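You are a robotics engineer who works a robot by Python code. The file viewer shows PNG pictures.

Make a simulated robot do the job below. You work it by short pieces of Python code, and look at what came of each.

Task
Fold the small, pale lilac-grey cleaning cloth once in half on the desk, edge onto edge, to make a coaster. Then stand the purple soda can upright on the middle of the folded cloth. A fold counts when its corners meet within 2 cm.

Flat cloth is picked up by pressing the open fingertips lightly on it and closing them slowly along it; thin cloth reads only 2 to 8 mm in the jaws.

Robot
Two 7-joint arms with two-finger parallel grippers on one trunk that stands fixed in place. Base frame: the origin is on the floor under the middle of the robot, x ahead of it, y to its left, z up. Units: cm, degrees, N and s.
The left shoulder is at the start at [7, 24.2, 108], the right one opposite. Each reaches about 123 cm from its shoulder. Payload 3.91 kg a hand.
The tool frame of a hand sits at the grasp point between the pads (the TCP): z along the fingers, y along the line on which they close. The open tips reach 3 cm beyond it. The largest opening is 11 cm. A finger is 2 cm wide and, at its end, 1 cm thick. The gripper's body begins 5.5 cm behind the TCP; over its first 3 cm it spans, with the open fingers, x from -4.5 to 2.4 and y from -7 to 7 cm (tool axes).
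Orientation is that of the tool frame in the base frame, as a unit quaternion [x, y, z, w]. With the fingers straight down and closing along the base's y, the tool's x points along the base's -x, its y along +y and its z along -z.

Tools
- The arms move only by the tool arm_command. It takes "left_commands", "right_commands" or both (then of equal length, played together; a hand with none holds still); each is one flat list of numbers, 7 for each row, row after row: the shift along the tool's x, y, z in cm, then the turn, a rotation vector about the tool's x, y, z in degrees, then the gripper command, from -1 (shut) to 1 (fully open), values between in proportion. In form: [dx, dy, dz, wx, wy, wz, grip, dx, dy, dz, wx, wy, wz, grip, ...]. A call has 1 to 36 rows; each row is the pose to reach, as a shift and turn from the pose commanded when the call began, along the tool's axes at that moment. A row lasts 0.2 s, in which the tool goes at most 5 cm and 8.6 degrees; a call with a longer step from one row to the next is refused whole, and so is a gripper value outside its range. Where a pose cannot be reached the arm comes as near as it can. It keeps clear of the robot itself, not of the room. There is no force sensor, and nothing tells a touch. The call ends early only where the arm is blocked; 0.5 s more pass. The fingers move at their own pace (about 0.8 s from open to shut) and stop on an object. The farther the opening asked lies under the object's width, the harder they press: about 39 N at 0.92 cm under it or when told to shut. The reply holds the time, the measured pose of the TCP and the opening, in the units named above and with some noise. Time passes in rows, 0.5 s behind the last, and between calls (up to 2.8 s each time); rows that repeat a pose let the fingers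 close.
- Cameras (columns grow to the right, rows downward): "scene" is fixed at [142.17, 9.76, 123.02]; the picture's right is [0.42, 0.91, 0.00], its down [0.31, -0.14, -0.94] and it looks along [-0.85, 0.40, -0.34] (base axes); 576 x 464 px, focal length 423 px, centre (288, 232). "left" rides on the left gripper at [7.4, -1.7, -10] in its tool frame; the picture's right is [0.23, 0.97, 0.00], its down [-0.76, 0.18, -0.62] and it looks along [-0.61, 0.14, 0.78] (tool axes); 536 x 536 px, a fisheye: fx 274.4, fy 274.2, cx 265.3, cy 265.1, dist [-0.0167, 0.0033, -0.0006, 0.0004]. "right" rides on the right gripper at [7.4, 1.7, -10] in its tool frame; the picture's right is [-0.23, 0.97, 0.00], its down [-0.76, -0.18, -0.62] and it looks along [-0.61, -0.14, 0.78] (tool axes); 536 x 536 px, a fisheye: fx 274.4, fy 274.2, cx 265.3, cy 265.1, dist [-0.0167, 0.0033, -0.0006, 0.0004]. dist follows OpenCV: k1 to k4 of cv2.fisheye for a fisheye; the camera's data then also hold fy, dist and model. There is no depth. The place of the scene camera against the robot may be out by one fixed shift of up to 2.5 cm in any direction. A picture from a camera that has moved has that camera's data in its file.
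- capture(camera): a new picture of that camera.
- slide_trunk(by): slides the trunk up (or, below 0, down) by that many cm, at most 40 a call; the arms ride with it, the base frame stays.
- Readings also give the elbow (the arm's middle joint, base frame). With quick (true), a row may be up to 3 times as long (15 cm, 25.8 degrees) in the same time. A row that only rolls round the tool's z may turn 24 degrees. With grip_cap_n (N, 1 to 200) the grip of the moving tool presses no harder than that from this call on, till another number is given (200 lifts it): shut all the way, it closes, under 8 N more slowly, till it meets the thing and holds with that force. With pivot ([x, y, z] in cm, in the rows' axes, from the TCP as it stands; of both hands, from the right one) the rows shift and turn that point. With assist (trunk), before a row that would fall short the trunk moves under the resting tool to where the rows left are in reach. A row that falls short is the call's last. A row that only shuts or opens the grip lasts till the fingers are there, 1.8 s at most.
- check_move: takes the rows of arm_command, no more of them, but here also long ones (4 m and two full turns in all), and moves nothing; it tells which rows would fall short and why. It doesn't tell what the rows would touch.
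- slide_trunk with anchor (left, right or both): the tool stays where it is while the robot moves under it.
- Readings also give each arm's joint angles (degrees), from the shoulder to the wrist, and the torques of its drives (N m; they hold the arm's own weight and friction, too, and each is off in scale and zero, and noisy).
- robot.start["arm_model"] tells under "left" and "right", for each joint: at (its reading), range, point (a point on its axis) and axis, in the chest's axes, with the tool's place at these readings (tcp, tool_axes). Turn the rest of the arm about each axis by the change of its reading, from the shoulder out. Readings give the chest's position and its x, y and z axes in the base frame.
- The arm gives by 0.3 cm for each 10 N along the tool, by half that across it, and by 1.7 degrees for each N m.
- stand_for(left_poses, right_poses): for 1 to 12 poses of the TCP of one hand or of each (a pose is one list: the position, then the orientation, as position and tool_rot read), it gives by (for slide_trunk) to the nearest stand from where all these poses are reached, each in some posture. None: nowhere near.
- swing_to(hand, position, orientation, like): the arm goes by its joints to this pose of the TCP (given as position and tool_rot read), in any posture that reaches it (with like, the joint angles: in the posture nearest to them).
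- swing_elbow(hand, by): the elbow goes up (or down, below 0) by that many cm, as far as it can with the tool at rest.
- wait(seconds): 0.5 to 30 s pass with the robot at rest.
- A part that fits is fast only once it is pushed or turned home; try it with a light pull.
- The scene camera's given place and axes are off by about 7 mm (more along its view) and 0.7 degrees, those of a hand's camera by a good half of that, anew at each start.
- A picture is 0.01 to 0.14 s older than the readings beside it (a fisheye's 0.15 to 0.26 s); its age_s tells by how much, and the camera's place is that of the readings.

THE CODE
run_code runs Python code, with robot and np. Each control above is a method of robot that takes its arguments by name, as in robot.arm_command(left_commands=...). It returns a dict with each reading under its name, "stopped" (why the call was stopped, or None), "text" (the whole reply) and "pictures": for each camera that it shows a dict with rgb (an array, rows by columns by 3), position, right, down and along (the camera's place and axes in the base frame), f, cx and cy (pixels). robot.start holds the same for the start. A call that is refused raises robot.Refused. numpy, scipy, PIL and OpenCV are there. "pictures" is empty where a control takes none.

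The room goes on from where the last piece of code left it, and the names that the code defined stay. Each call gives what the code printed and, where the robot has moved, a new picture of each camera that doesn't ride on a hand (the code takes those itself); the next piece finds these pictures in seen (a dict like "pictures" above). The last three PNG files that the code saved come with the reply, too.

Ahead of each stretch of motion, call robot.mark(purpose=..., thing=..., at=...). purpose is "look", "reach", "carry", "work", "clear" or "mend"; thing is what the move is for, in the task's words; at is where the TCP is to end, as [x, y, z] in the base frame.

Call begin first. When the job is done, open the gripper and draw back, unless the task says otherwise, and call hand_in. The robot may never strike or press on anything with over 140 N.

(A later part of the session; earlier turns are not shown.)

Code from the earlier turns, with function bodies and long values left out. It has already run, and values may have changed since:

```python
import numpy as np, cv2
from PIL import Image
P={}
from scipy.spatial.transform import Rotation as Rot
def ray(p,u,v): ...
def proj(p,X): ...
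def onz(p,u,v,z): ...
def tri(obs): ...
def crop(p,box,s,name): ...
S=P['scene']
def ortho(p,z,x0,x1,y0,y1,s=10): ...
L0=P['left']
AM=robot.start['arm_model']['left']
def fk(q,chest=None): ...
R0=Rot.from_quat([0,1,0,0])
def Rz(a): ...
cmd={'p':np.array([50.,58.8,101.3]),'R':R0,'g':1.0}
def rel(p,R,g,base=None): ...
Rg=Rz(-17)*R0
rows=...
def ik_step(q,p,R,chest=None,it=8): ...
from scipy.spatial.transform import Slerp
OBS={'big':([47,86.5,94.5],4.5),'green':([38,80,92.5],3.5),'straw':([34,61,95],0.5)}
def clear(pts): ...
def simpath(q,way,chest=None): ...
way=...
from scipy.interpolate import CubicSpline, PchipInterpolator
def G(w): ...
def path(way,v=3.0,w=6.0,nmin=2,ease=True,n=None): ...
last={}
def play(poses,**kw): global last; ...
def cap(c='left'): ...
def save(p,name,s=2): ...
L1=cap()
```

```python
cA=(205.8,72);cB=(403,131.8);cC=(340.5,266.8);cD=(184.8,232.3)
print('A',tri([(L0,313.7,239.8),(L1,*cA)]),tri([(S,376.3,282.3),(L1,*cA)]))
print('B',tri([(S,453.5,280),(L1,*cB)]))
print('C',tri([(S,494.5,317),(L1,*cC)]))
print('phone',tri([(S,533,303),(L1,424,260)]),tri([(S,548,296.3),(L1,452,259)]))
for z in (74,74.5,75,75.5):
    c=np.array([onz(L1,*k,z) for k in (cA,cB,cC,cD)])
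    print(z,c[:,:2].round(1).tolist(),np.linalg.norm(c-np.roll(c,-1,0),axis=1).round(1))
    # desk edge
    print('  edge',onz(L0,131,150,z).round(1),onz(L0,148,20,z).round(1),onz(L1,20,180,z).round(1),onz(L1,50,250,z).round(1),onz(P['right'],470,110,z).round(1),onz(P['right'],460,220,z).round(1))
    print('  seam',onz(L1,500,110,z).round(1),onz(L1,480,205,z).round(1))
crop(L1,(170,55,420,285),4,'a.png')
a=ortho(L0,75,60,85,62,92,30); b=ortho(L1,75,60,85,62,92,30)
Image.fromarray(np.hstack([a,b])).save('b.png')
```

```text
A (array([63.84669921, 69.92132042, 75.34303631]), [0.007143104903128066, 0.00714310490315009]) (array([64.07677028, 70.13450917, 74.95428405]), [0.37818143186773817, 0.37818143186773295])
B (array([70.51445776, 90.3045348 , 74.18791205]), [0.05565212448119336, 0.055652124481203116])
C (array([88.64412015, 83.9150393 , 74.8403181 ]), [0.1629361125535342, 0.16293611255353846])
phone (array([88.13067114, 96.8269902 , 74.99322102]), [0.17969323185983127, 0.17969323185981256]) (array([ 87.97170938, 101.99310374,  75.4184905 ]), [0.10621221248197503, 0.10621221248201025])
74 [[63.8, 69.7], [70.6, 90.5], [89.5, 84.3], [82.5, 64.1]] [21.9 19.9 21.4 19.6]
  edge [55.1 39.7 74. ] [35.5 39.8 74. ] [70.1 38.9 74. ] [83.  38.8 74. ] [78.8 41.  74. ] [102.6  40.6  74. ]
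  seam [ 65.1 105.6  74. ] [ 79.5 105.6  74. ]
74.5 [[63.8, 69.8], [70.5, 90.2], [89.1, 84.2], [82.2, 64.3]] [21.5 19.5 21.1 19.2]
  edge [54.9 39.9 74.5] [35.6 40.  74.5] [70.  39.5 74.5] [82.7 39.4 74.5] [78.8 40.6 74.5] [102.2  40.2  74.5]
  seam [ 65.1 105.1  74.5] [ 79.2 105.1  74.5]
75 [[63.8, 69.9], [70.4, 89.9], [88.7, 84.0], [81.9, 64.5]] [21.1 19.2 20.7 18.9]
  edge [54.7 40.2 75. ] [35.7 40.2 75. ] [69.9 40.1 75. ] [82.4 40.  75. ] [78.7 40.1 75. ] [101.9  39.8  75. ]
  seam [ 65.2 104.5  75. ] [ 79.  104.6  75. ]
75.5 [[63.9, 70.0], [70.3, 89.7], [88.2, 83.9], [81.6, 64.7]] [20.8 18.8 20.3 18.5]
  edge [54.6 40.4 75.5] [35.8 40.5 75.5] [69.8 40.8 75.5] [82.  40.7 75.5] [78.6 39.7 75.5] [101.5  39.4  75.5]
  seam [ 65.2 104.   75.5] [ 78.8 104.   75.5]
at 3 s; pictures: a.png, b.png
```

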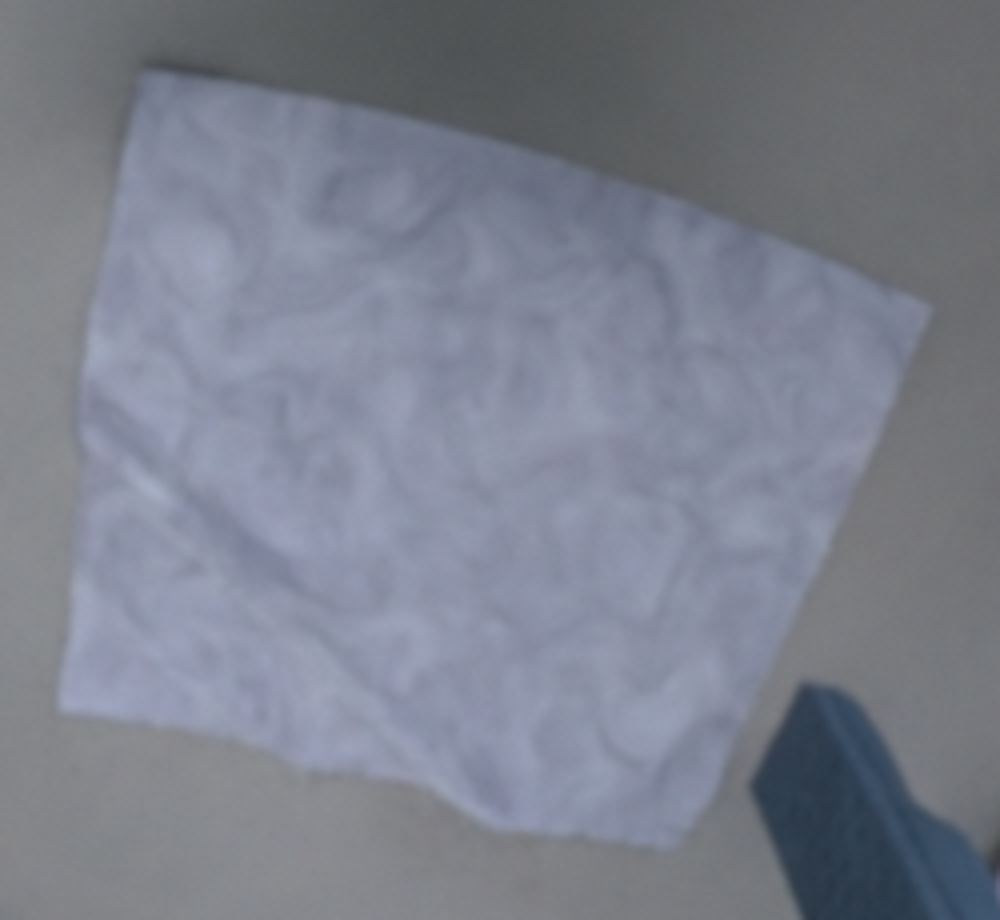

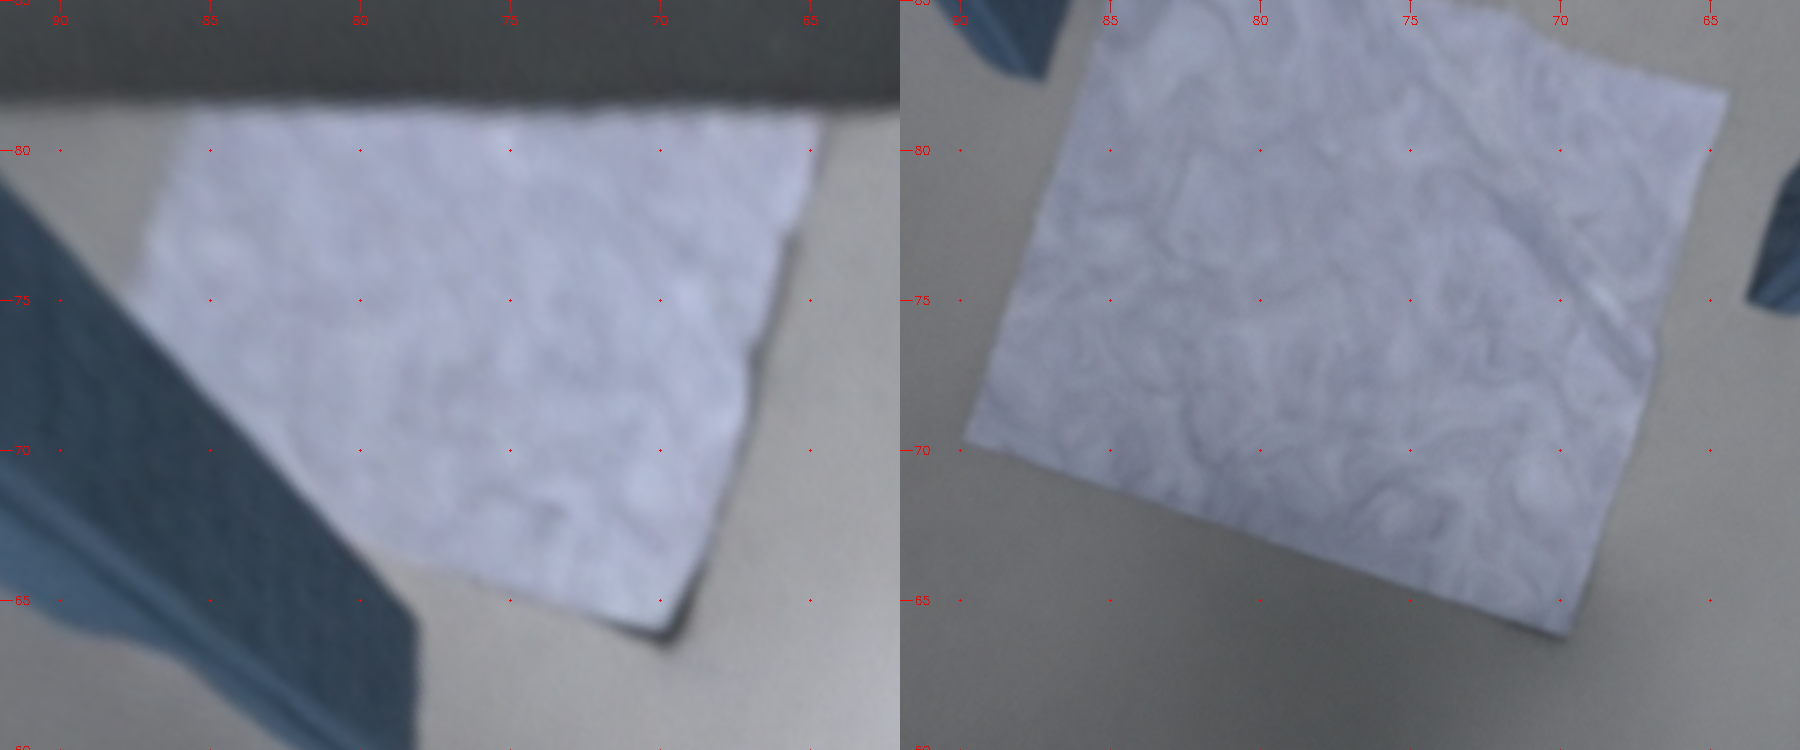

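```python
import time, scipy.sparse as sp
class Cl:
    def __init__(s,lg,nx=15,ny=16,W=19.2,H=21.,mu=0.7):
        s.nx,s.ny,s.mu=nx,ny,mu
        X,Y=np.meshgrid(np.linspace(0,W,nx),np.linspace(0,H,ny),indexing='ij')
        s.u=np.stack([X.ravel(),Y.ravel()],-1); s.x=np.c_[s.u,np.zeros(nx*ny)]; s.v=np.zeros_like(s.x)
        I=lambda i,j:i*ny+j
        T=[]
        for i in range(nx-1):
            for j in range(ny-1):
                if (i+j)%2: T+=[(I(i,j),I(i+1,j),I(i+1,j+1)),(I(i,j),I(i+1,j+1),I(i,j+1))]
                else: T+=[(I(i,j),I(i+1,j),I(i,j+1)),(I(i+1,j),I(i+1,j+1),I(i,j+1))]
        s.T=np.array(T);E={}
        for t in T:
            for k in range(3): E.setdefault(tuple(sorted((t[k],t[(k+1)%3]))),[]).append(t[(k+2)%3])
        e=np.array(list(E));n=nx*ny
        s.D=sp.csr_matrix((np.r_[np.ones(len(e)),-np.ones(len(e))],(np.r_[np.arange(len(e)),np.arange(len(e))],np.r_[e[:,0],e[:,1]])),shape=(len(e),n));s.Dt=s.D.T.tocsr()
        s.l0=np.linalg.norm(s.D@s.x,axis=1)
        a=W*H/len(T); s.m=np.zeros(n)
        for t in T: s.m[list(t)]+=a/3
        Q=np.zeros((n,n));cot=lambda p,q:(p@q)/abs(p[0]*q[1]-p[1]*q[0])
        for (i,j),o in E.items():
            if len(o)==2:
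                k,l=o;u=s.u
                c1=cot(u[j]-u[i],u[k]-u[i]);c2=cot(u[j]-u[i],u[l]-u[i]);c3=cot(u[i]-u[j],u[k]-u[j]);c4=cot(u[i]-u[j],u[l]-u[j])
                K=np.array([c3+c4,c1+c2,-c1-c3,-c2-c4]);ix=[i,j,k,l]
                Q[np.ix_(ix,ix)]+=np.outer(K,K)/(2*a)
        s.Q=sp.csr_matrix(Q*981*lg**3); s.k=6e5; s.dt=2.5e-4; s.lg=lg
        s.x[:,2]+=np.random.rand(n)*0.02
    def run(s,Tt,idx=None,f=None):
        N=int(Tt/s.dt);dt=s.dt
        for i in range(N):
            d=s.D@s.x;l=np.sqrt((d*d).sum(1))
            F=-(s.Dt@(d*(s.k*(l-s.l0)/l)[:,None]))-s.Q@s.x-30*(s.Dt@(s.D@s.v))
            s.v+=dt*(F/s.m[:,None]-5*s.v);s.v[:,2]-=981*dt
            pen=np.maximum(-(s.x[:,2]/dt+s.v[:,2]),0);s.v[:,2]+=pen
            vt=np.hypot(s.v[:,0],s.v[:,1])+1e-12
            s.v[:,:2]*=np.maximum(0,1-s.mu*pen/vt)[:,None]
            if idx is not None: s.v[idx]=(f((i+1)/N)-s.x[idx])/dt
            s.x+=dt*s.v
    def draw(s):
        im=np.full((330,300,3),120,np.uint8)
        for t in s.T[np.argsort(s.x[s.T][:,:,2].mean(1)+0.01*s.u[s.T][:,:,1].mean(1))]:
            p=s.x[t];nrm=np.cross(p[1]-p[0],p[2]-p[0]);nrm/=np.linalg.norm(nrm)
            c=np.array([200,200,255] if nrm[2]>0 else [255,200,120])*(0.5+0.5*abs(nrm[2]))
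            cv2.fillConvexPoly(im,np.int32(np.c_[50+p[:,0]*10,270-p[:,1]*10]),tuple(int(k) for k in c))
        for k in (0,s.ny-1,s.ny*(s.nx-1),s.nx*s.ny-1): cv2.circle(im,(int(50+s.x[k,0]*10),int(270-s.x[k,1]*10)),3,(255,0,0),-1)
        return im
def trial(lg,cols,h=8):
    c=Cl(lg);ny=c.ny
    idx=np.array([i*ny+j for i in cols for j in (ny-1,ny-2,ny-3)]);p0=c.x[idx].copy();dy=1.4
    sg=np.array([1,0,-1]*len(cols))
    def f1(t):
        a=t*1.45;p=p0.copy();p[:,1]=21-dy+sg*dy*np.cos(a);p[:,2]=(sg==0)*dy*np.sin(a);return p
    c.run(0.4,idx,f1);p1=f1(1);L=21-2*dy-dy*0.5
    def f2(t):
        a=np.pi*(3*t*t-2*t**3);return p1+[0,-L*(1-np.cos(a))/2,h*np.sin(a)+0.8*a/np.pi]
    c.run(1.2,idx,lambda t:f2(t/2));i0=c.draw();c.run(1.2,idx,lambda t:f2(.5+t/2));i1=c.draw();c.run(0.8)
    return np.vstack([i1,c.draw()]),c
t0=time.time();ims=[]
for lg in (0.8,1.3,2.0):
    for cols in ((6,7,8),(0,1)):
        im,c=trial(lg,cols);ims.append(im)
        print(lg,cols,c.x[[0,c.ny-1,c.ny*(c.nx-1),-1]].round(1).tolist(),round(time.time()-t0))
Image.fromarray(np.hstack(ims)).save('a.png')
```

```text
0.8 (6, 7, 8) [[-0.0, 1.2, -0.0], [3.1, 5.0, 0.0], [19.2, 1.2, 0.0], [16.1, 5.0, 0.0]] 5
0.8 (0, 1) [[-0.7, 0.3, 0.0], [-0.3, 2.1, 0.0], [18.6, 1.4, 0.0], [8.2, 17.4, 0.0]] 10
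1.3 (6, 7, 8) [[-0.0, 1.2, -0.0], [8.4, 5.5, 0.0], [19.2, 1.2, 0.0], [10.8, 5.5, 0.0]] 16
1.3 (0, 1) [[-0.6, 0.0, 0.0], [-0.8, 1.7, 2.3], [18.6, 1.4, 0.0], [9.7, 17.2, 0.0]] 21
2.0 (6, 7, 8) [[-0.0, 1.1, -0.0], [0.0, 5.3, 0.0], [19.2, 1.1, 0.0], [19.2, 5.3, 0.0]] 26
2.0 (0, 1) [[-0.5, 0.1, 0.0], [-0.8, 7.1, -0.0], [18.6, 1.1, 0.0], [18.3, 8.1, 0.0]] 31
at 3 s; pictures: a.png
```

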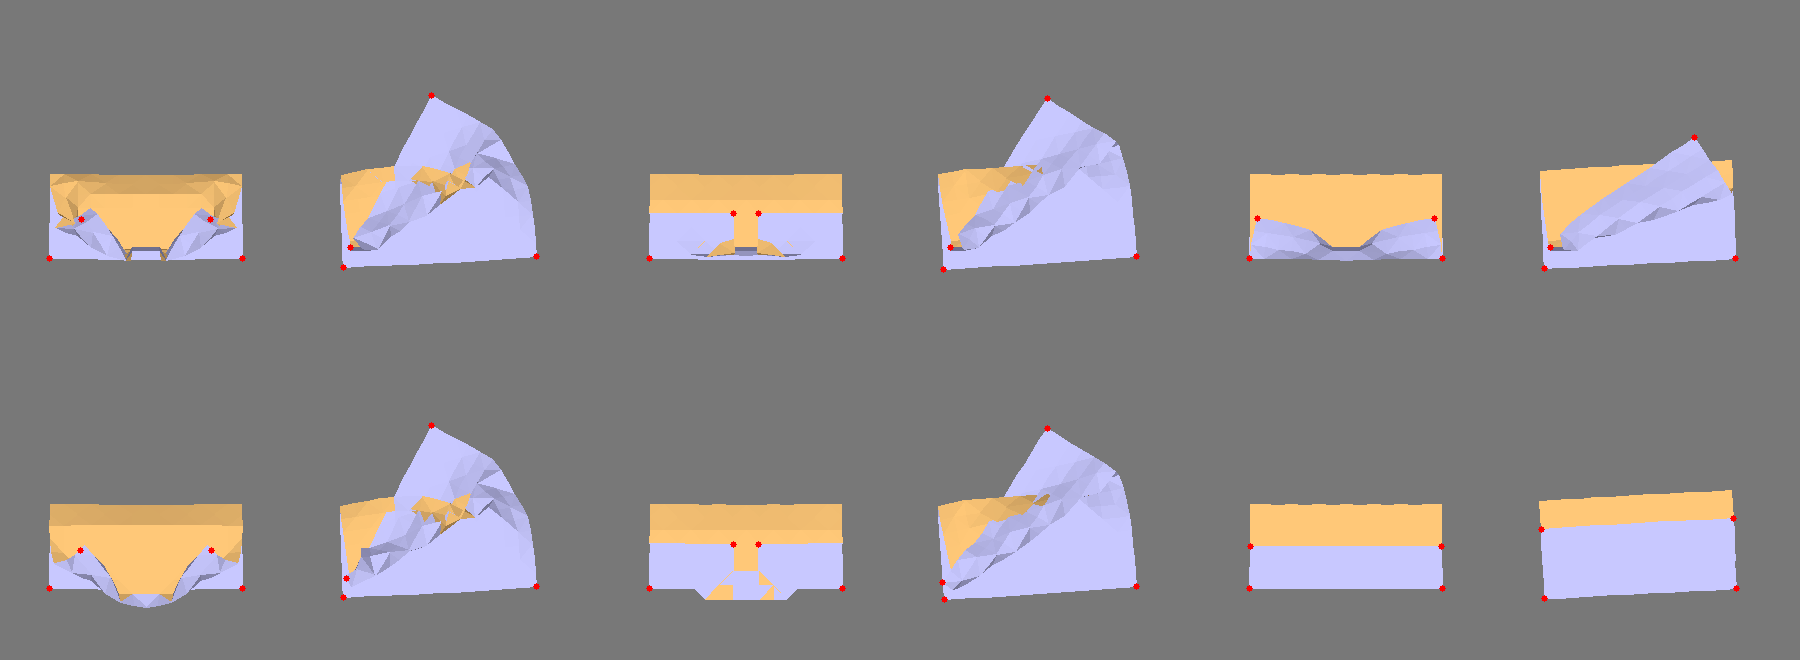

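```python
from scipy.spatial import cKDTree
class Cl2(Cl):
    th=0.22
    def cand(s):
        c=s.x[s.T].mean(1); h=21/(s.ny-1)
        pr=cKDTree(s.x).sparse_distance_matrix(cKDTree(c),h*0.8+0.7,output_type='ndarray')
        i,t=pr['i'],pr['j']
        ok=np.linalg.norm(s.u[i]-s.u[s.T[t]].mean(1),axis=1)>h*1.15
        i,t=i[ok],t[ok];tr=s.T[t]
        a,b,c=s.x[tr[:,0]],s.x[tr[:,1]],s.x[tr[:,2]];e1=b-a;e2=c-a;n=np.cross(e1,e2);A=np.linalg.norm(n,axis=1);n/=A[:,None]
        w=s.x[i]-a;d=(w*n).sum(1)
        b2=(np.cross(e1,w)*n).sum(1)/A;b1=(np.cross(w,e2)*n).sum(1)/A;B=np.c_[1-b1-b2,b1,b2]
        ok=(B.min(1)>-0.08)&(abs(d)<0.6)
        i,tr,B,n,d=i[ok],tr[ok],B[ok],n[ok],d[ok];m=len(i)
        s.cn=n*np.sign(d)[:,None]
        s.C=sp.csr_matrix((np.c_[np.ones(m),-B].ravel(),np.c_[i,tr].ravel(),np.arange(m+1)*4),shape=(m,len(s.x)));s.Ct=s.C.T.tocsr()
    def run(s,Tt,idx=None,f=None):
        N=int(Tt/s.dt);dt=s.dt
        for i in range(N):
            if i%12==0:s.cand()
            d=s.D@s.x;l=np.sqrt((d*d).sum(1))
            F=-(s.Dt@(d*(s.k*(l-s.l0)/l)[:,None]+30*(s.D@s.v)))-s.Q@s.x
            if len(s.cn):
                g=((s.C@s.x)*s.cn).sum(1);rv=s.C@s.v;vn=(rv*s.cn).sum(1)
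                fn=np.maximum((s.th-g)*1e5-(g<s.th)*vn*100,0)
                vt=rv-vn[:,None]*s.cn;vm=np.sqrt((vt*vt).sum(1))+1e-9
                F+=s.Ct@(fn[:,None]*s.cn-vt*np.minimum(0.6*fn/vm,500)[:,None])
            s.v+=dt*(F/s.m[:,None]-5*s.v);s.v[:,2]-=981*dt
            pen=np.maximum(-(s.x[:,2]/dt+s.v[:,2]),0);s.v[:,2]+=pen
            vt=np.hypot(s.v[:,0],s.v[:,1])+1e-12
            s.v[:,:2]*=np.maximum(0,1-s.mu*pen/vt)[:,None]
            if idx is not None: s.v[idx]=(f((i+1)/N)-s.x[idx])/dt
            s.x+=dt*s.v
def pinchmove(c,ii,jj,kind,target,h,rot,Tm=1.6):
    ny=c.ny
    # triples (outer, apex, inner)
    tri3=np.array([[i*ny+j for j in jj] for i in ii]) if kind=='P' else np.array([[i*ny+j for i in ii] for j in jj])
    idx=tri3.ravel();p0=c.x[idx].copy().reshape(-1,3,3)
    L=np.linalg.norm(c.u[tri3[0,0]]-c.u[tri3[0,1]])
    dv=(p0[:,0]-p0[:,2]).mean(0);dv[2]=0;dv/=np.linalg.norm(dv)
    def f1(t):
        a=t*1.42;p=p0.copy();p[:,1]=p0[:,2]+dv*L*np.cos(a)+[0,0,L*np.sin(a)];p[:,0]=p0[:,2]+dv*2*L*np.cos(a)
        k=min(1,t*5);return (p0*(1-k)+p*k).reshape(-1,3)
    c.run(0.3,idx,f1);p1=f1(1);o=p1.reshape(-1,3,3)[:,2].mean(0)
    ev=p0[-1,2]-p0[0,2] if kind=='P' else None
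    yaw=0
    if kind=='P': yaw=np.degrees(np.arctan2(dv[0],dv[1]))
    else: yaw=-np.degrees(np.arctan2(dv[1]*np.sign(dv[0]),abs(dv[0])))
    def f2(t):
        s_=3*t*t-2*t**3;a=np.pi*s_
        R=Rot.from_euler('zx',[yaw*s_,rot*s_],degrees=True).as_matrix()
        return (p1-o)@R.T+o+(np.array(target)-o)*(1-np.cos(a))/2+[0,0,h*np.sin(a)]
    c.run(Tm,idx,f2);i1=c.draw();c.run(0.5);return i1,c.draw()
t0=time.time();ims=[]
for lg in (0.7,1.2):
    for kind in 'PQ':
        c=Cl2(lg,nx=12,ny=13);nx,ny=c.nx,c.ny
        if kind=='P':
            a=pinchmove(c,(nx-1,nx-2),(ny-1,ny-2,ny-3),'P',[18.3,3.3,0.8],6,30)
            b=pinchmove(c,(0,1),(ny-1,ny-2,ny-3),'P',[0.9,3.3,0.8],6,30)
        else:
            a=pinchmove(c,(nx-1,nx-2,nx-3),(ny-1,ny-2),'Q',[15.9,1,1.8],6,100)
            b=pinchmove(c,(0,1,2),(ny-1,ny-2),'Q',[3.3,1,1.8],6,100)
        ims.append(np.hstack(a+b))
        print(lg,kind,c.x[[0,c.ny-1,c.ny*(c.nx-1),-1]].round(1).tolist(),round(time.time()-t0))
Image.fromarray(np.vstack(ims)).save('a.png')
```

```text
0.7 P [[-0.1, 0.9, 0.0], [-0.0, 4.4, 0.4], [19.0, -1.0, -0.0], [19.3, 4.5, 0.4]] 12
0.7 Q [[-0.5, 1.2, 0.0], [4.7, 0.1, 1.8], [18.5, -2.6, 0.0], [16.5, 2.5, 0.4]] 27
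1.2 P [[-0.1, 0.5, -0.0], [0.1, 4.9, 0.4], [19.1, -0.6, 0.0], [19.3, 6.4, 0.2]] 42
1.2 Q [[-0.4, 0.5, 0.0], [0.4, -1.3, 3.0], [18.6, -2.4, 0.0], [16.1, -5.5, 0.0]] 56
at 3 s; pictures: a.png
```

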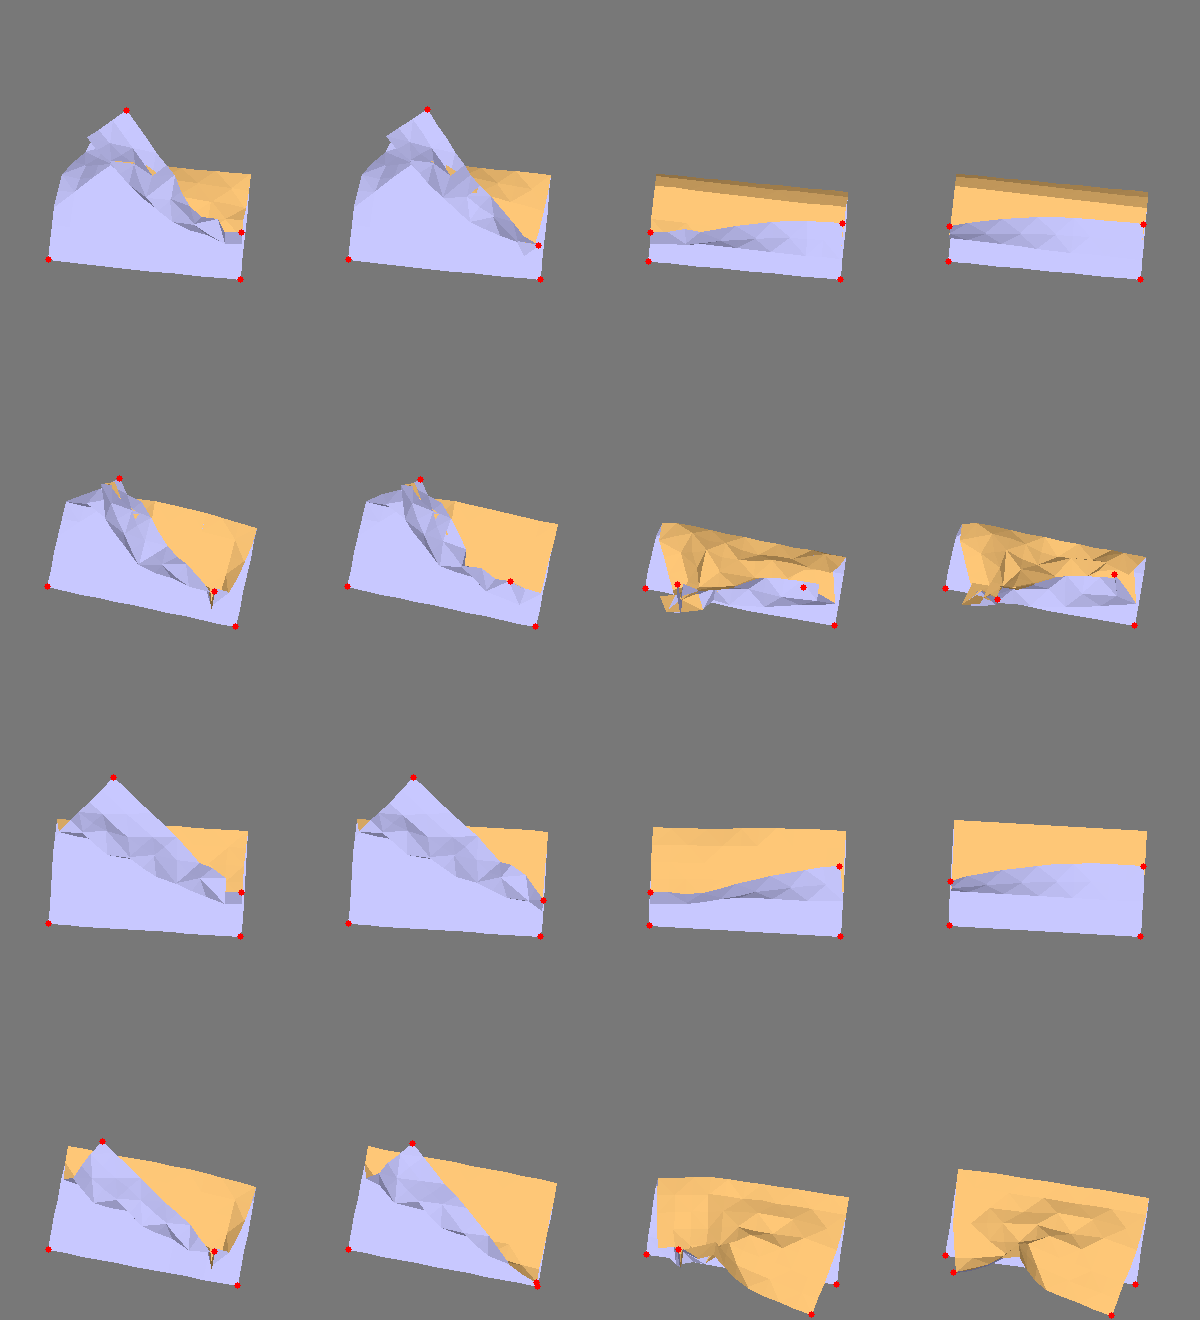

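```python
def genmove(c,ii,jj,kind,way,Tm=1.8):
    ny=c.ny
    tri3=np.array([[i*ny+j for j in jj] for i in ii]) if kind=='P' else np.array([[i*ny+j for i in ii] for j in jj])
    idx=tri3.ravel();p0=c.x[idx].copy().reshape(-1,3,3)
    L=np.linalg.norm(c.u[tri3[0,0]]-c.u[tri3[0,1]])
    dv=(p0[:,0]-p0[:,2]).mean(0);dv[2]=0;dv/=np.linalg.norm(dv)
    def f1(t):
        a=t*1.42;p=p0.copy();p[:,1,2]+=L*np.sin(a);p[:,0]=p0[:,1]+dv*L*np.cos(a);p[:,2]=p0[:,1]-dv*L*np.cos(a)
        k=min(1,t*5);return (p0*(1-k)+p*k).reshape(-1,3)
    c.run(0.3,idx,f1);p1=f1(1);o=p0[:,1].mean(0)
    W=np.array([[0,0,0,0]]+way,float);f=PchipInterpolator(np.linspace(0,1,len(W)),W)
    def f2(t):
        w=f(3*t*t-2*t**3);a=np.radians(w[3]);R=np.array([[1,0,0],[0,np.cos(a),-np.sin(a)],[0,np.sin(a),np.cos(a)]])
        return (p1-o)@R.T+o+w[:3]
    tt=np.linspace(0,1,400);tab=np.array([f2(t) for t in tt])
    def f3(t):
        k=min(int(t*399),398);a=t*399-k;return tab[k]*(1-a)+tab[k+1]*a
    c.run(Tm,idx,f3);i1=c.draw();c.run(0.6);return i1,c.draw()
t0=time.time();rowsim=[]
for lg in (1.0,1.5,2.0):
    ims=[]
    for st in ('midP','midQ','ctr'):
        c=Cl2(lg,nx=12,ny=13);nx,ny=c.nx,c.ny
        if st=='midP': a=genmove(c,(5,6),(12,11,10),'P',[[0,-2,5,5],[0,-8,8,15],[0,-13,5.5,25],[0,-15.5,1,30]])
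        if st=='midQ':
            c=Cl2(lg,nx=13,ny=13);a=genmove(c,(5,6,7),(12,11),'Q',[[0,-2,5,15],[0,-9,8,30],[0,-15,6,50],[0,-18,1.5,60]])
        if st=='ctr': a=genmove(c,(5,6),(7,6,5),'P',[[0,0,6,0],[0,0,11,0],[0,-4,8,15],[0,-9,4,25],[0,-12,1,30]],2.4)
        ims+=list(a)
        print(lg,st,c.x[[0,c.ny-1,c.ny*(c.nx-1),-1]].round(1).tolist(),round(time.time()-t0))
    rowsim.append(np.hstack(ims))
Image.fromarray(np.vstack(rowsim)).save('a.png')
```

```text
1.0 midP [[-0.1, 1.4, 0.0], [8.7, 8.4, 0.5], [19.2, 1.4, 0.0], [12.2, 6.8, 0.4]] 8
1.0 midQ [[0.0, 0.4, 0.0], [7.4, 9.5, 2.9], [19.0, 0.2, 0.0], [12.9, 9.2, 0.6]] 17
1.0 ctr [[2.6, 5.9, 0.0], [2.7, 9.2, 0.0], [16.2, 9.0, 0.0], [16.5, 8.8, 0.0]] 28
1.5 midP [[-0.1, 1.4, 0.0], [8.7, 8.5, 1.0], [19.2, 1.4, 0.0], [8.7, 10.0, 1.6]] 35
1.5 midQ [[-0.0, -0.0, 0.0], [0.0, 7.0, 0.4], [19.2, -0.0, 0.0], [19.2, 7.0, 0.4]] 43
1.5 ctr [[1.7, 8.2, 0.0], [0.0, 7.2, 0.0], [15.9, 4.5, 0.0], [18.4, 8.1, 0.9]] 53
2.0 midP [[-0.0, 1.3, 0.0], [-0.0, -0.1, 0.1], [19.2, 1.3, 0.0], [19.2, -0.1, 0.1]] 60
2.0 midQ [[-0.0, 0.0, -0.0], [0.0, 3.5, 0.4], [19.2, 0.0, 0.0], [19.2, 3.5, 0.4]] 69
2.0 ctr [[-0.2, 6.2, 0.0], [-0.1, 6.3, 0.2], [19.1, 6.4, 0.0], [19.2, 6.4, 0.2]] 79
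at 3 s; pictures: a.png
```

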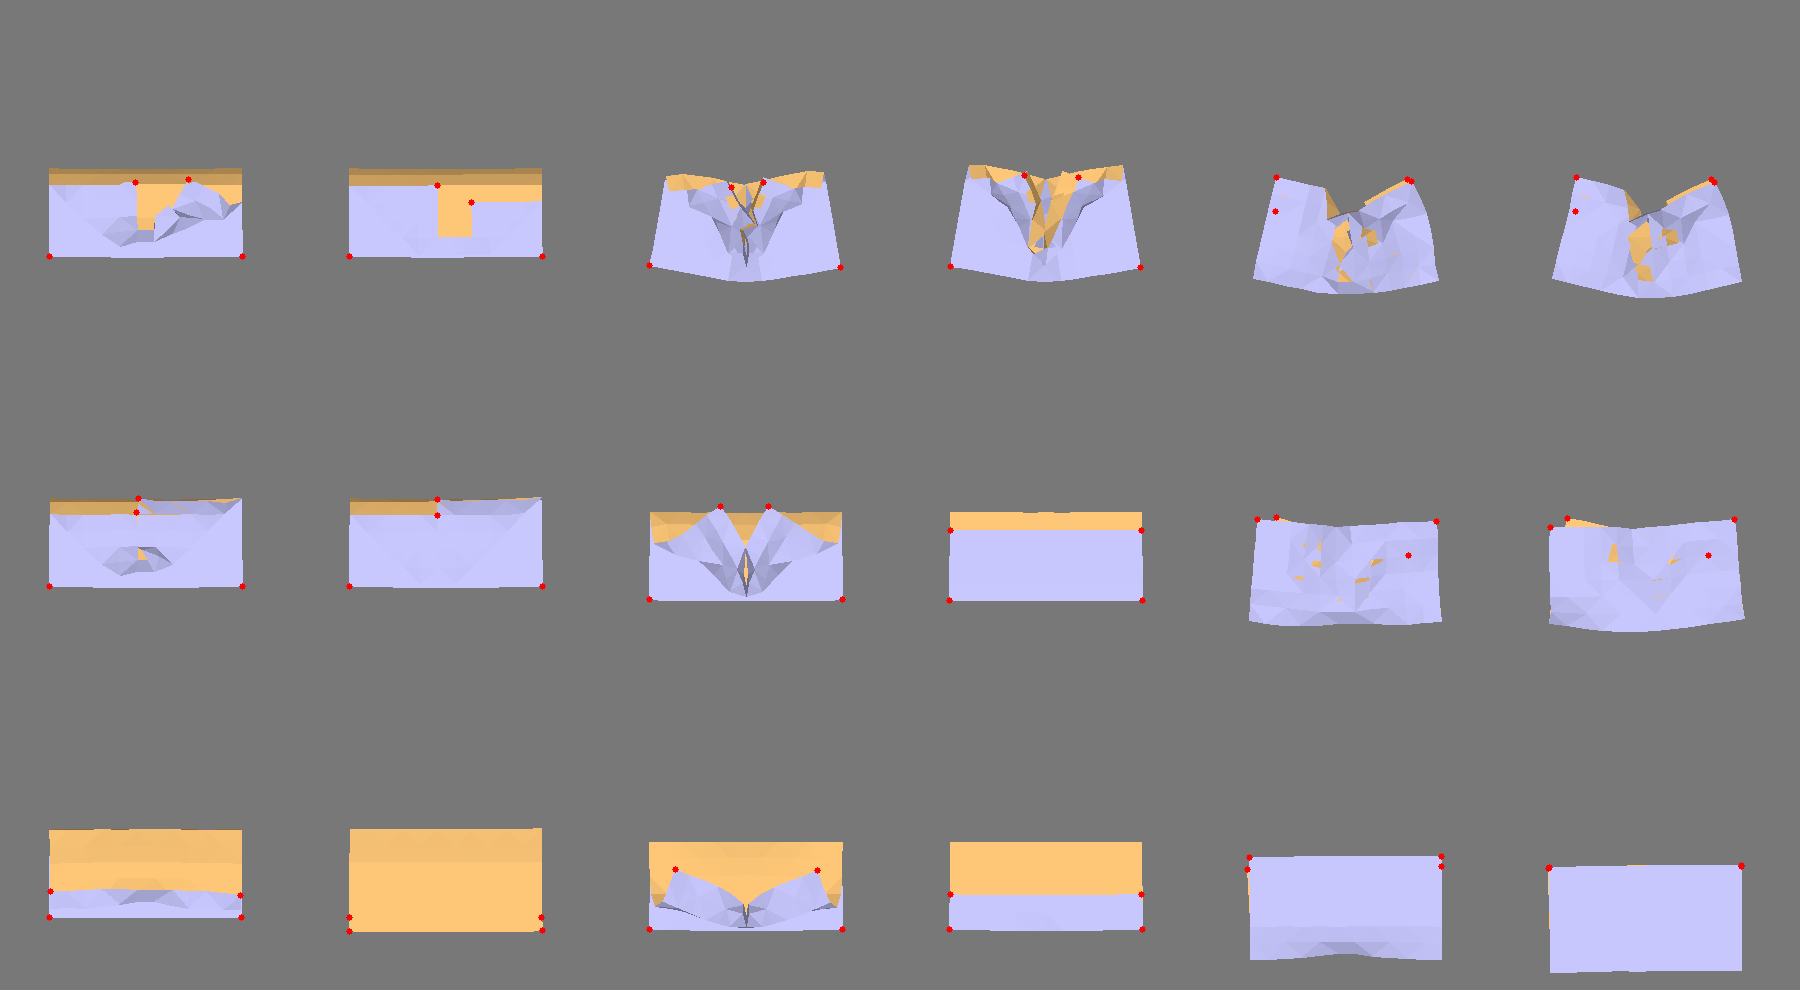

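```python
t0=time.time();rowsim=[]
paths={'low':([[0,-3,1.5,0],[0,-8,2.5,0],[0,-13,2,10],[0,-16.5,0.8,30]],1.8),
'mid':([[0,-3,3,0],[0,-8,5,10],[0,-13,4,20],[0,-16.5,0.8,30]],1.8),
'fast':([[0,-3,3,0],[0,-8,5,10],[0,-13,4.5,20],[0,-16.5,2,30]],0.6),
'tall':([[0,0,5,0],[0,-4,10,10],[0,-12,8,25],[0,-16.5,1,35]],1.8)}
for lg in (0.8,1.2,1.6):
    ims=[]
    for st,(w,T) in paths.items():
        c=Cl2(lg,nx=12,ny=13)
        a=genmove(c,(5,6),(12,11,10),'P',w,T)
        ims+=list(a)
        print(lg,st,c.x[[0,c.ny-1,c.ny*(c.nx-1),-1]].round(1).tolist(),round(time.time()-t0))
    rowsim.append(np.hstack(ims))
im=Image.fromarray(np.vstack(rowsim));im.resize((im.width*3//4,im.height*3//4)).save('a.png')
```

```text
0.8 low [[-0.1, -0.3, 0.0], [-0.0, 3.2, 0.4], [19.2, -0.6, 0.0], [19.2, 2.9, 0.4]] 8
0.8 mid [[-0.1, 1.1, 0.0], [0.8, 5.9, 0.4], [19.1, 1.0, -0.0], [13.6, 8.3, 1.1]] 16
0.8 fast [[-0.0, 0.9, 0.0], [2.7, 5.3, 0.5], [19.1, 0.9, -0.0], [14.3, 7.2, 0.1]] 20
0.8 tall [[-0.0, 4.1, 0.0], [8.7, 6.1, 0.5], [19.2, 4.0, 0.0], [8.8, 7.9, 0.3]] 28
1.2 low [[-0.0, -0.6, 0.0], [-0.0, 2.9, 0.4], [19.3, -0.5, 0.0], [19.2, 3.0, 0.4]] 35
1.2 mid [[-0.1, 0.6, 0.0], [-0.0, 5.8, 0.4], [19.1, 0.4, 0.0], [19.2, 6.0, 0.4]] 42
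1.2 fast [[-0.1, 0.7, -0.0], [-0.0, 5.4, 0.4], [19.1, 0.6, 0.0], [15.9, 6.5, 0.5]] 46
1.2 tall [[-0.0, 4.2, 0.0], [8.7, 6.1, 0.4], [19.2, 4.4, 0.0], [8.7, 7.8, 0.4]] 54
1.6 low [[0.0, -0.7, 0.0], [0.0, 2.8, 0.4], [19.3, -0.5, 0.0], [19.2, 3.0, 0.4]] 61
1.6 mid [[-0.1, 1.0, 0.0], [0.2, 2.0, 0.4], [19.1, 0.8, 0.0], [15.3, 9.0, 1.6]] 69
1.6 fast [[-0.1, 0.7, 0.0], [-0.0, 4.2, 0.4], [19.1, 0.5, -0.0], [19.2, 4.1, 0.4]] 73
1.6 tall [[-0.1, 4.4, -0.0], [8.7, 6.0, 0.7], [19.2, 4.3, -0.0], [8.7, 7.8, 0.4]] 81
at 3 s; pictures: a.png
```

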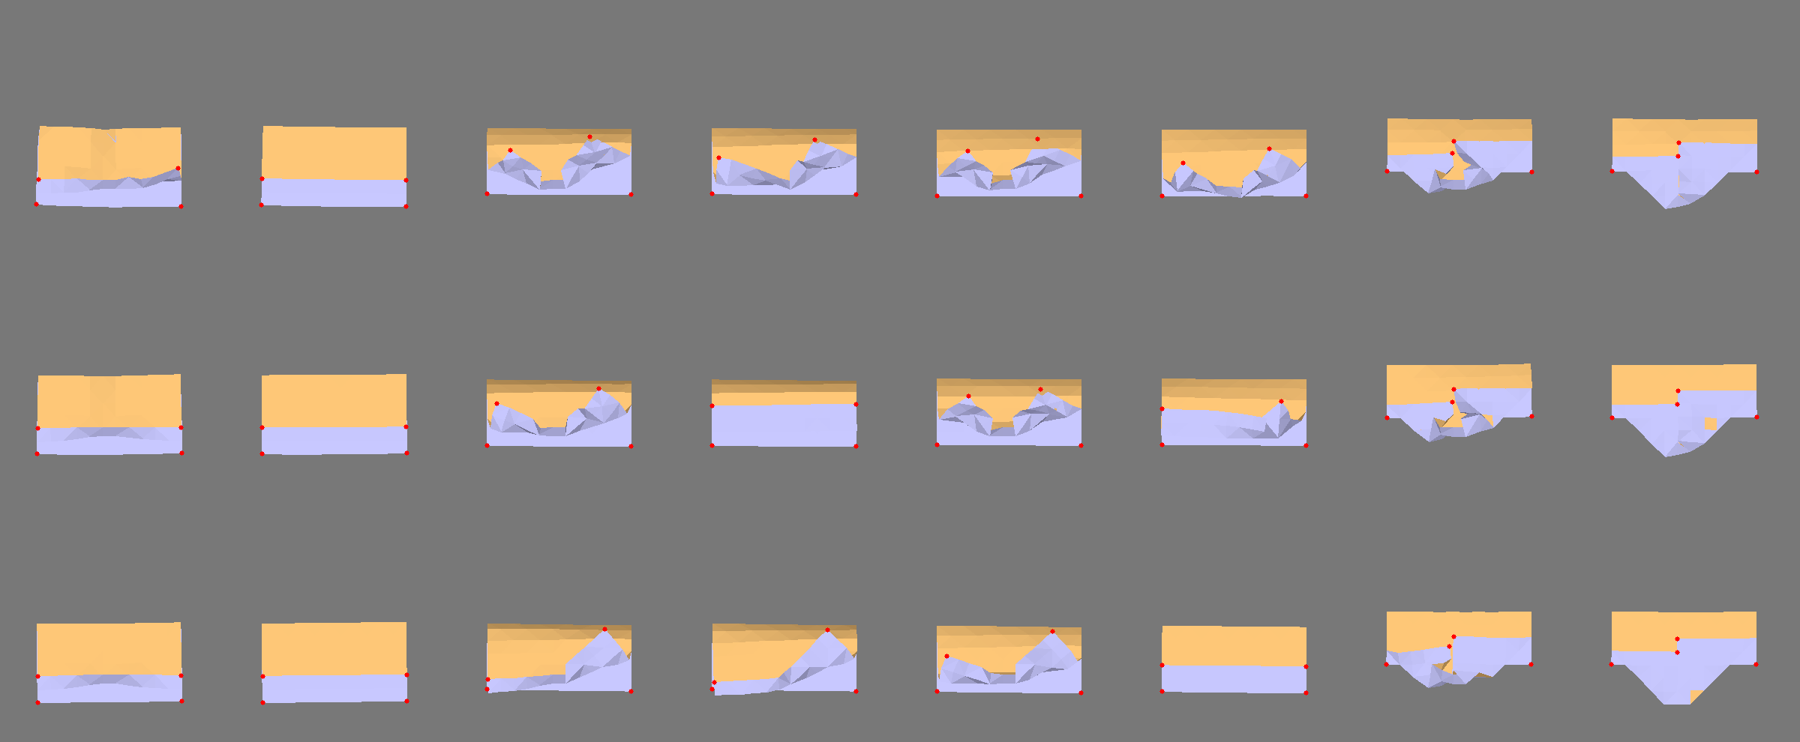

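```python
YAW=-18
Rg=Rz(YAW)*R0
ex=Rz(YAW).apply([1,0,0]); ey=Rz(YAW).apply([0,1,0]); ez=np.array([0,0,1.])
mBC=np.array([79.55,86.95,0]); 
pp=mBC-2.1*ey
robot.mark(purpose='reach',thing='cleaning cloth',at=[float(pp[0]),float(pp[1]),78.0])
r=play(path([(pp+ez*82.0,Rg,G(3.0))],v=3.0))
L2=cap(); save(L2,'a.png')
Image.fromarray(ortho(L2,75.1,55,105,55,105,20)).save('b.png')
for i in range(5):
    r=robot.capture(camera='scene'); print({k:r[k] for k in r if k.startswith('left')})
```

```text
stopped None t 5.3 pos [78.79, 84.8, 82.19] err [-0.11 -0.15  0.19] rot err [0.4 0.1 0.1] w 3.0
 elbow [32.83, 70.89, 119.62] q [-59.5, 119.3, 27.6, 61.9, 121.1, -67.2, -31.1] tau [34.22, 23.53, 14.27, -8.3, 0.29, -0.02, 0.03] chest [1.14, 0.44, 108.12]
{}
{}
{}
{}
{}
at 5 s; pictures: scene, a.png, b.png
```

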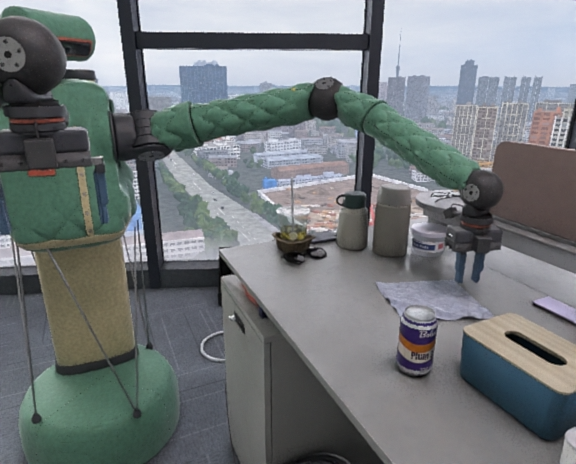

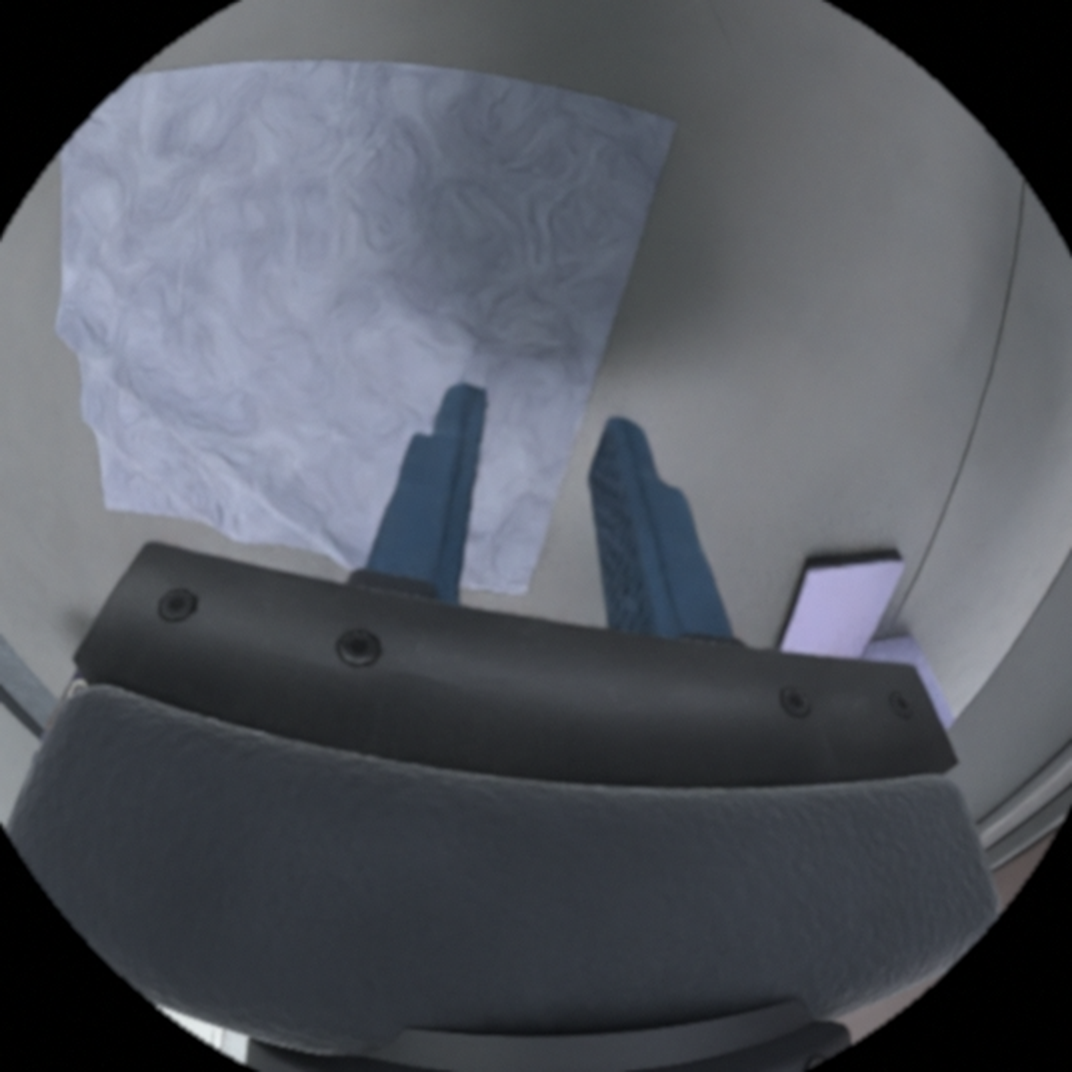

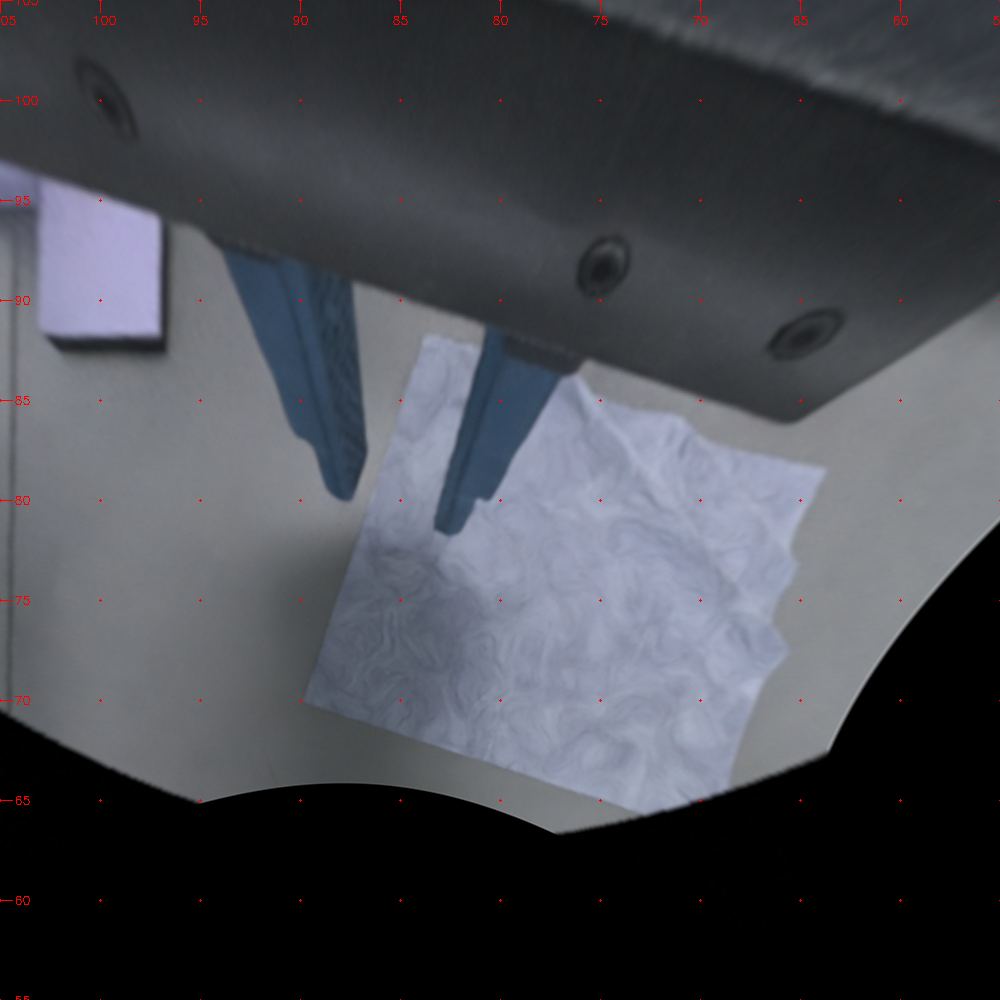

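```python
def toolcam(p,r):
    R=Rot.from_quat(r['left_tool_rot']);t=np.array(r['left_position'])
    return R.inv().apply(p['position']-t),[R.inv().apply(p[k]) for k in ('right','down','along')]
print(toolcam(L2,last))
print('B',tri([(L1,*cB),(L2,338.8,61.3)]))
print('C',tri([(L1,*cC),(L2,263.5,297.5)]))
print('D',tri([(L1,*cD),(L2,52.5,254.3)]))
print('phone',tri([(L1,424,260),(L2,403.5,284)]),tri([(L1,452,259),(L2,450.5,280)]))
def overlay(p,pts,box,s,name):
    im=Image.fromarray(p['rgb']).crop(box); im=np.array(im.resize((im.width*s,im.height*s),Image.BICUBIC))
    for u,v in proj(p,pts): cv2.circle(im,(int((u+.5-box[0])*s),int((v+.5-box[1])*s)),2,(255,0,0),-1)
    Image.fromarray(im).save(name)
def tips(r,w):
    R=Rot.from_quat(r['left_tool_rot']);t=np.array(r['left_position'])
    return np.array([t+R.apply([x,s*(w/2+d),z]) for x in (-1,1) for s in (-1,1) for d in (0,1) for z in (3,0)])
overlay(L2,tips(last,3.0),(190,160,380,320),5,'a.png')
overlay(L1,tips({'left_position':[73.02,74.88,93.03],'left_tool_rot':(Rz(-17)*R0).as_quat()},11.0),(110,160,430,320),4,'b.png')
overlay(seen['scene'],tips(last,3.0),(420,220,520,330),8,'c.png')
```

```text
(array([ 7.42441446, -1.61362926, -9.99764825]), [array([0.22495533, 0.97437813, 0.00522428]), array([-0.76131918,  0.17906302, -0.62322321]), array([-0.60812891,  0.13621567,  0.78201024])])
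B (array([70.1475   , 89.6134605, 75.8631757]), [0.16094183465041903, 0.16094183465043274])
C (array([88.36204898, 83.89303637, 75.24504805]), [0.07730046178073198, 0.07730046178074593])
D (array([81.10636625, 64.92367217, 76.14530515]), [0.11079212373763687, 0.11079212373763622])
phone (array([88.52249612, 97.25309476, 74.71468921]), [0.00012315783689073484, 0.00012315783690743405]) (array([ 88.9299807 , 103.2725239 ,  74.41946346]), [0.12237237764566876, 0.12237237764568656])
at 5 s; pictures: a.png, b.png, c.png
```

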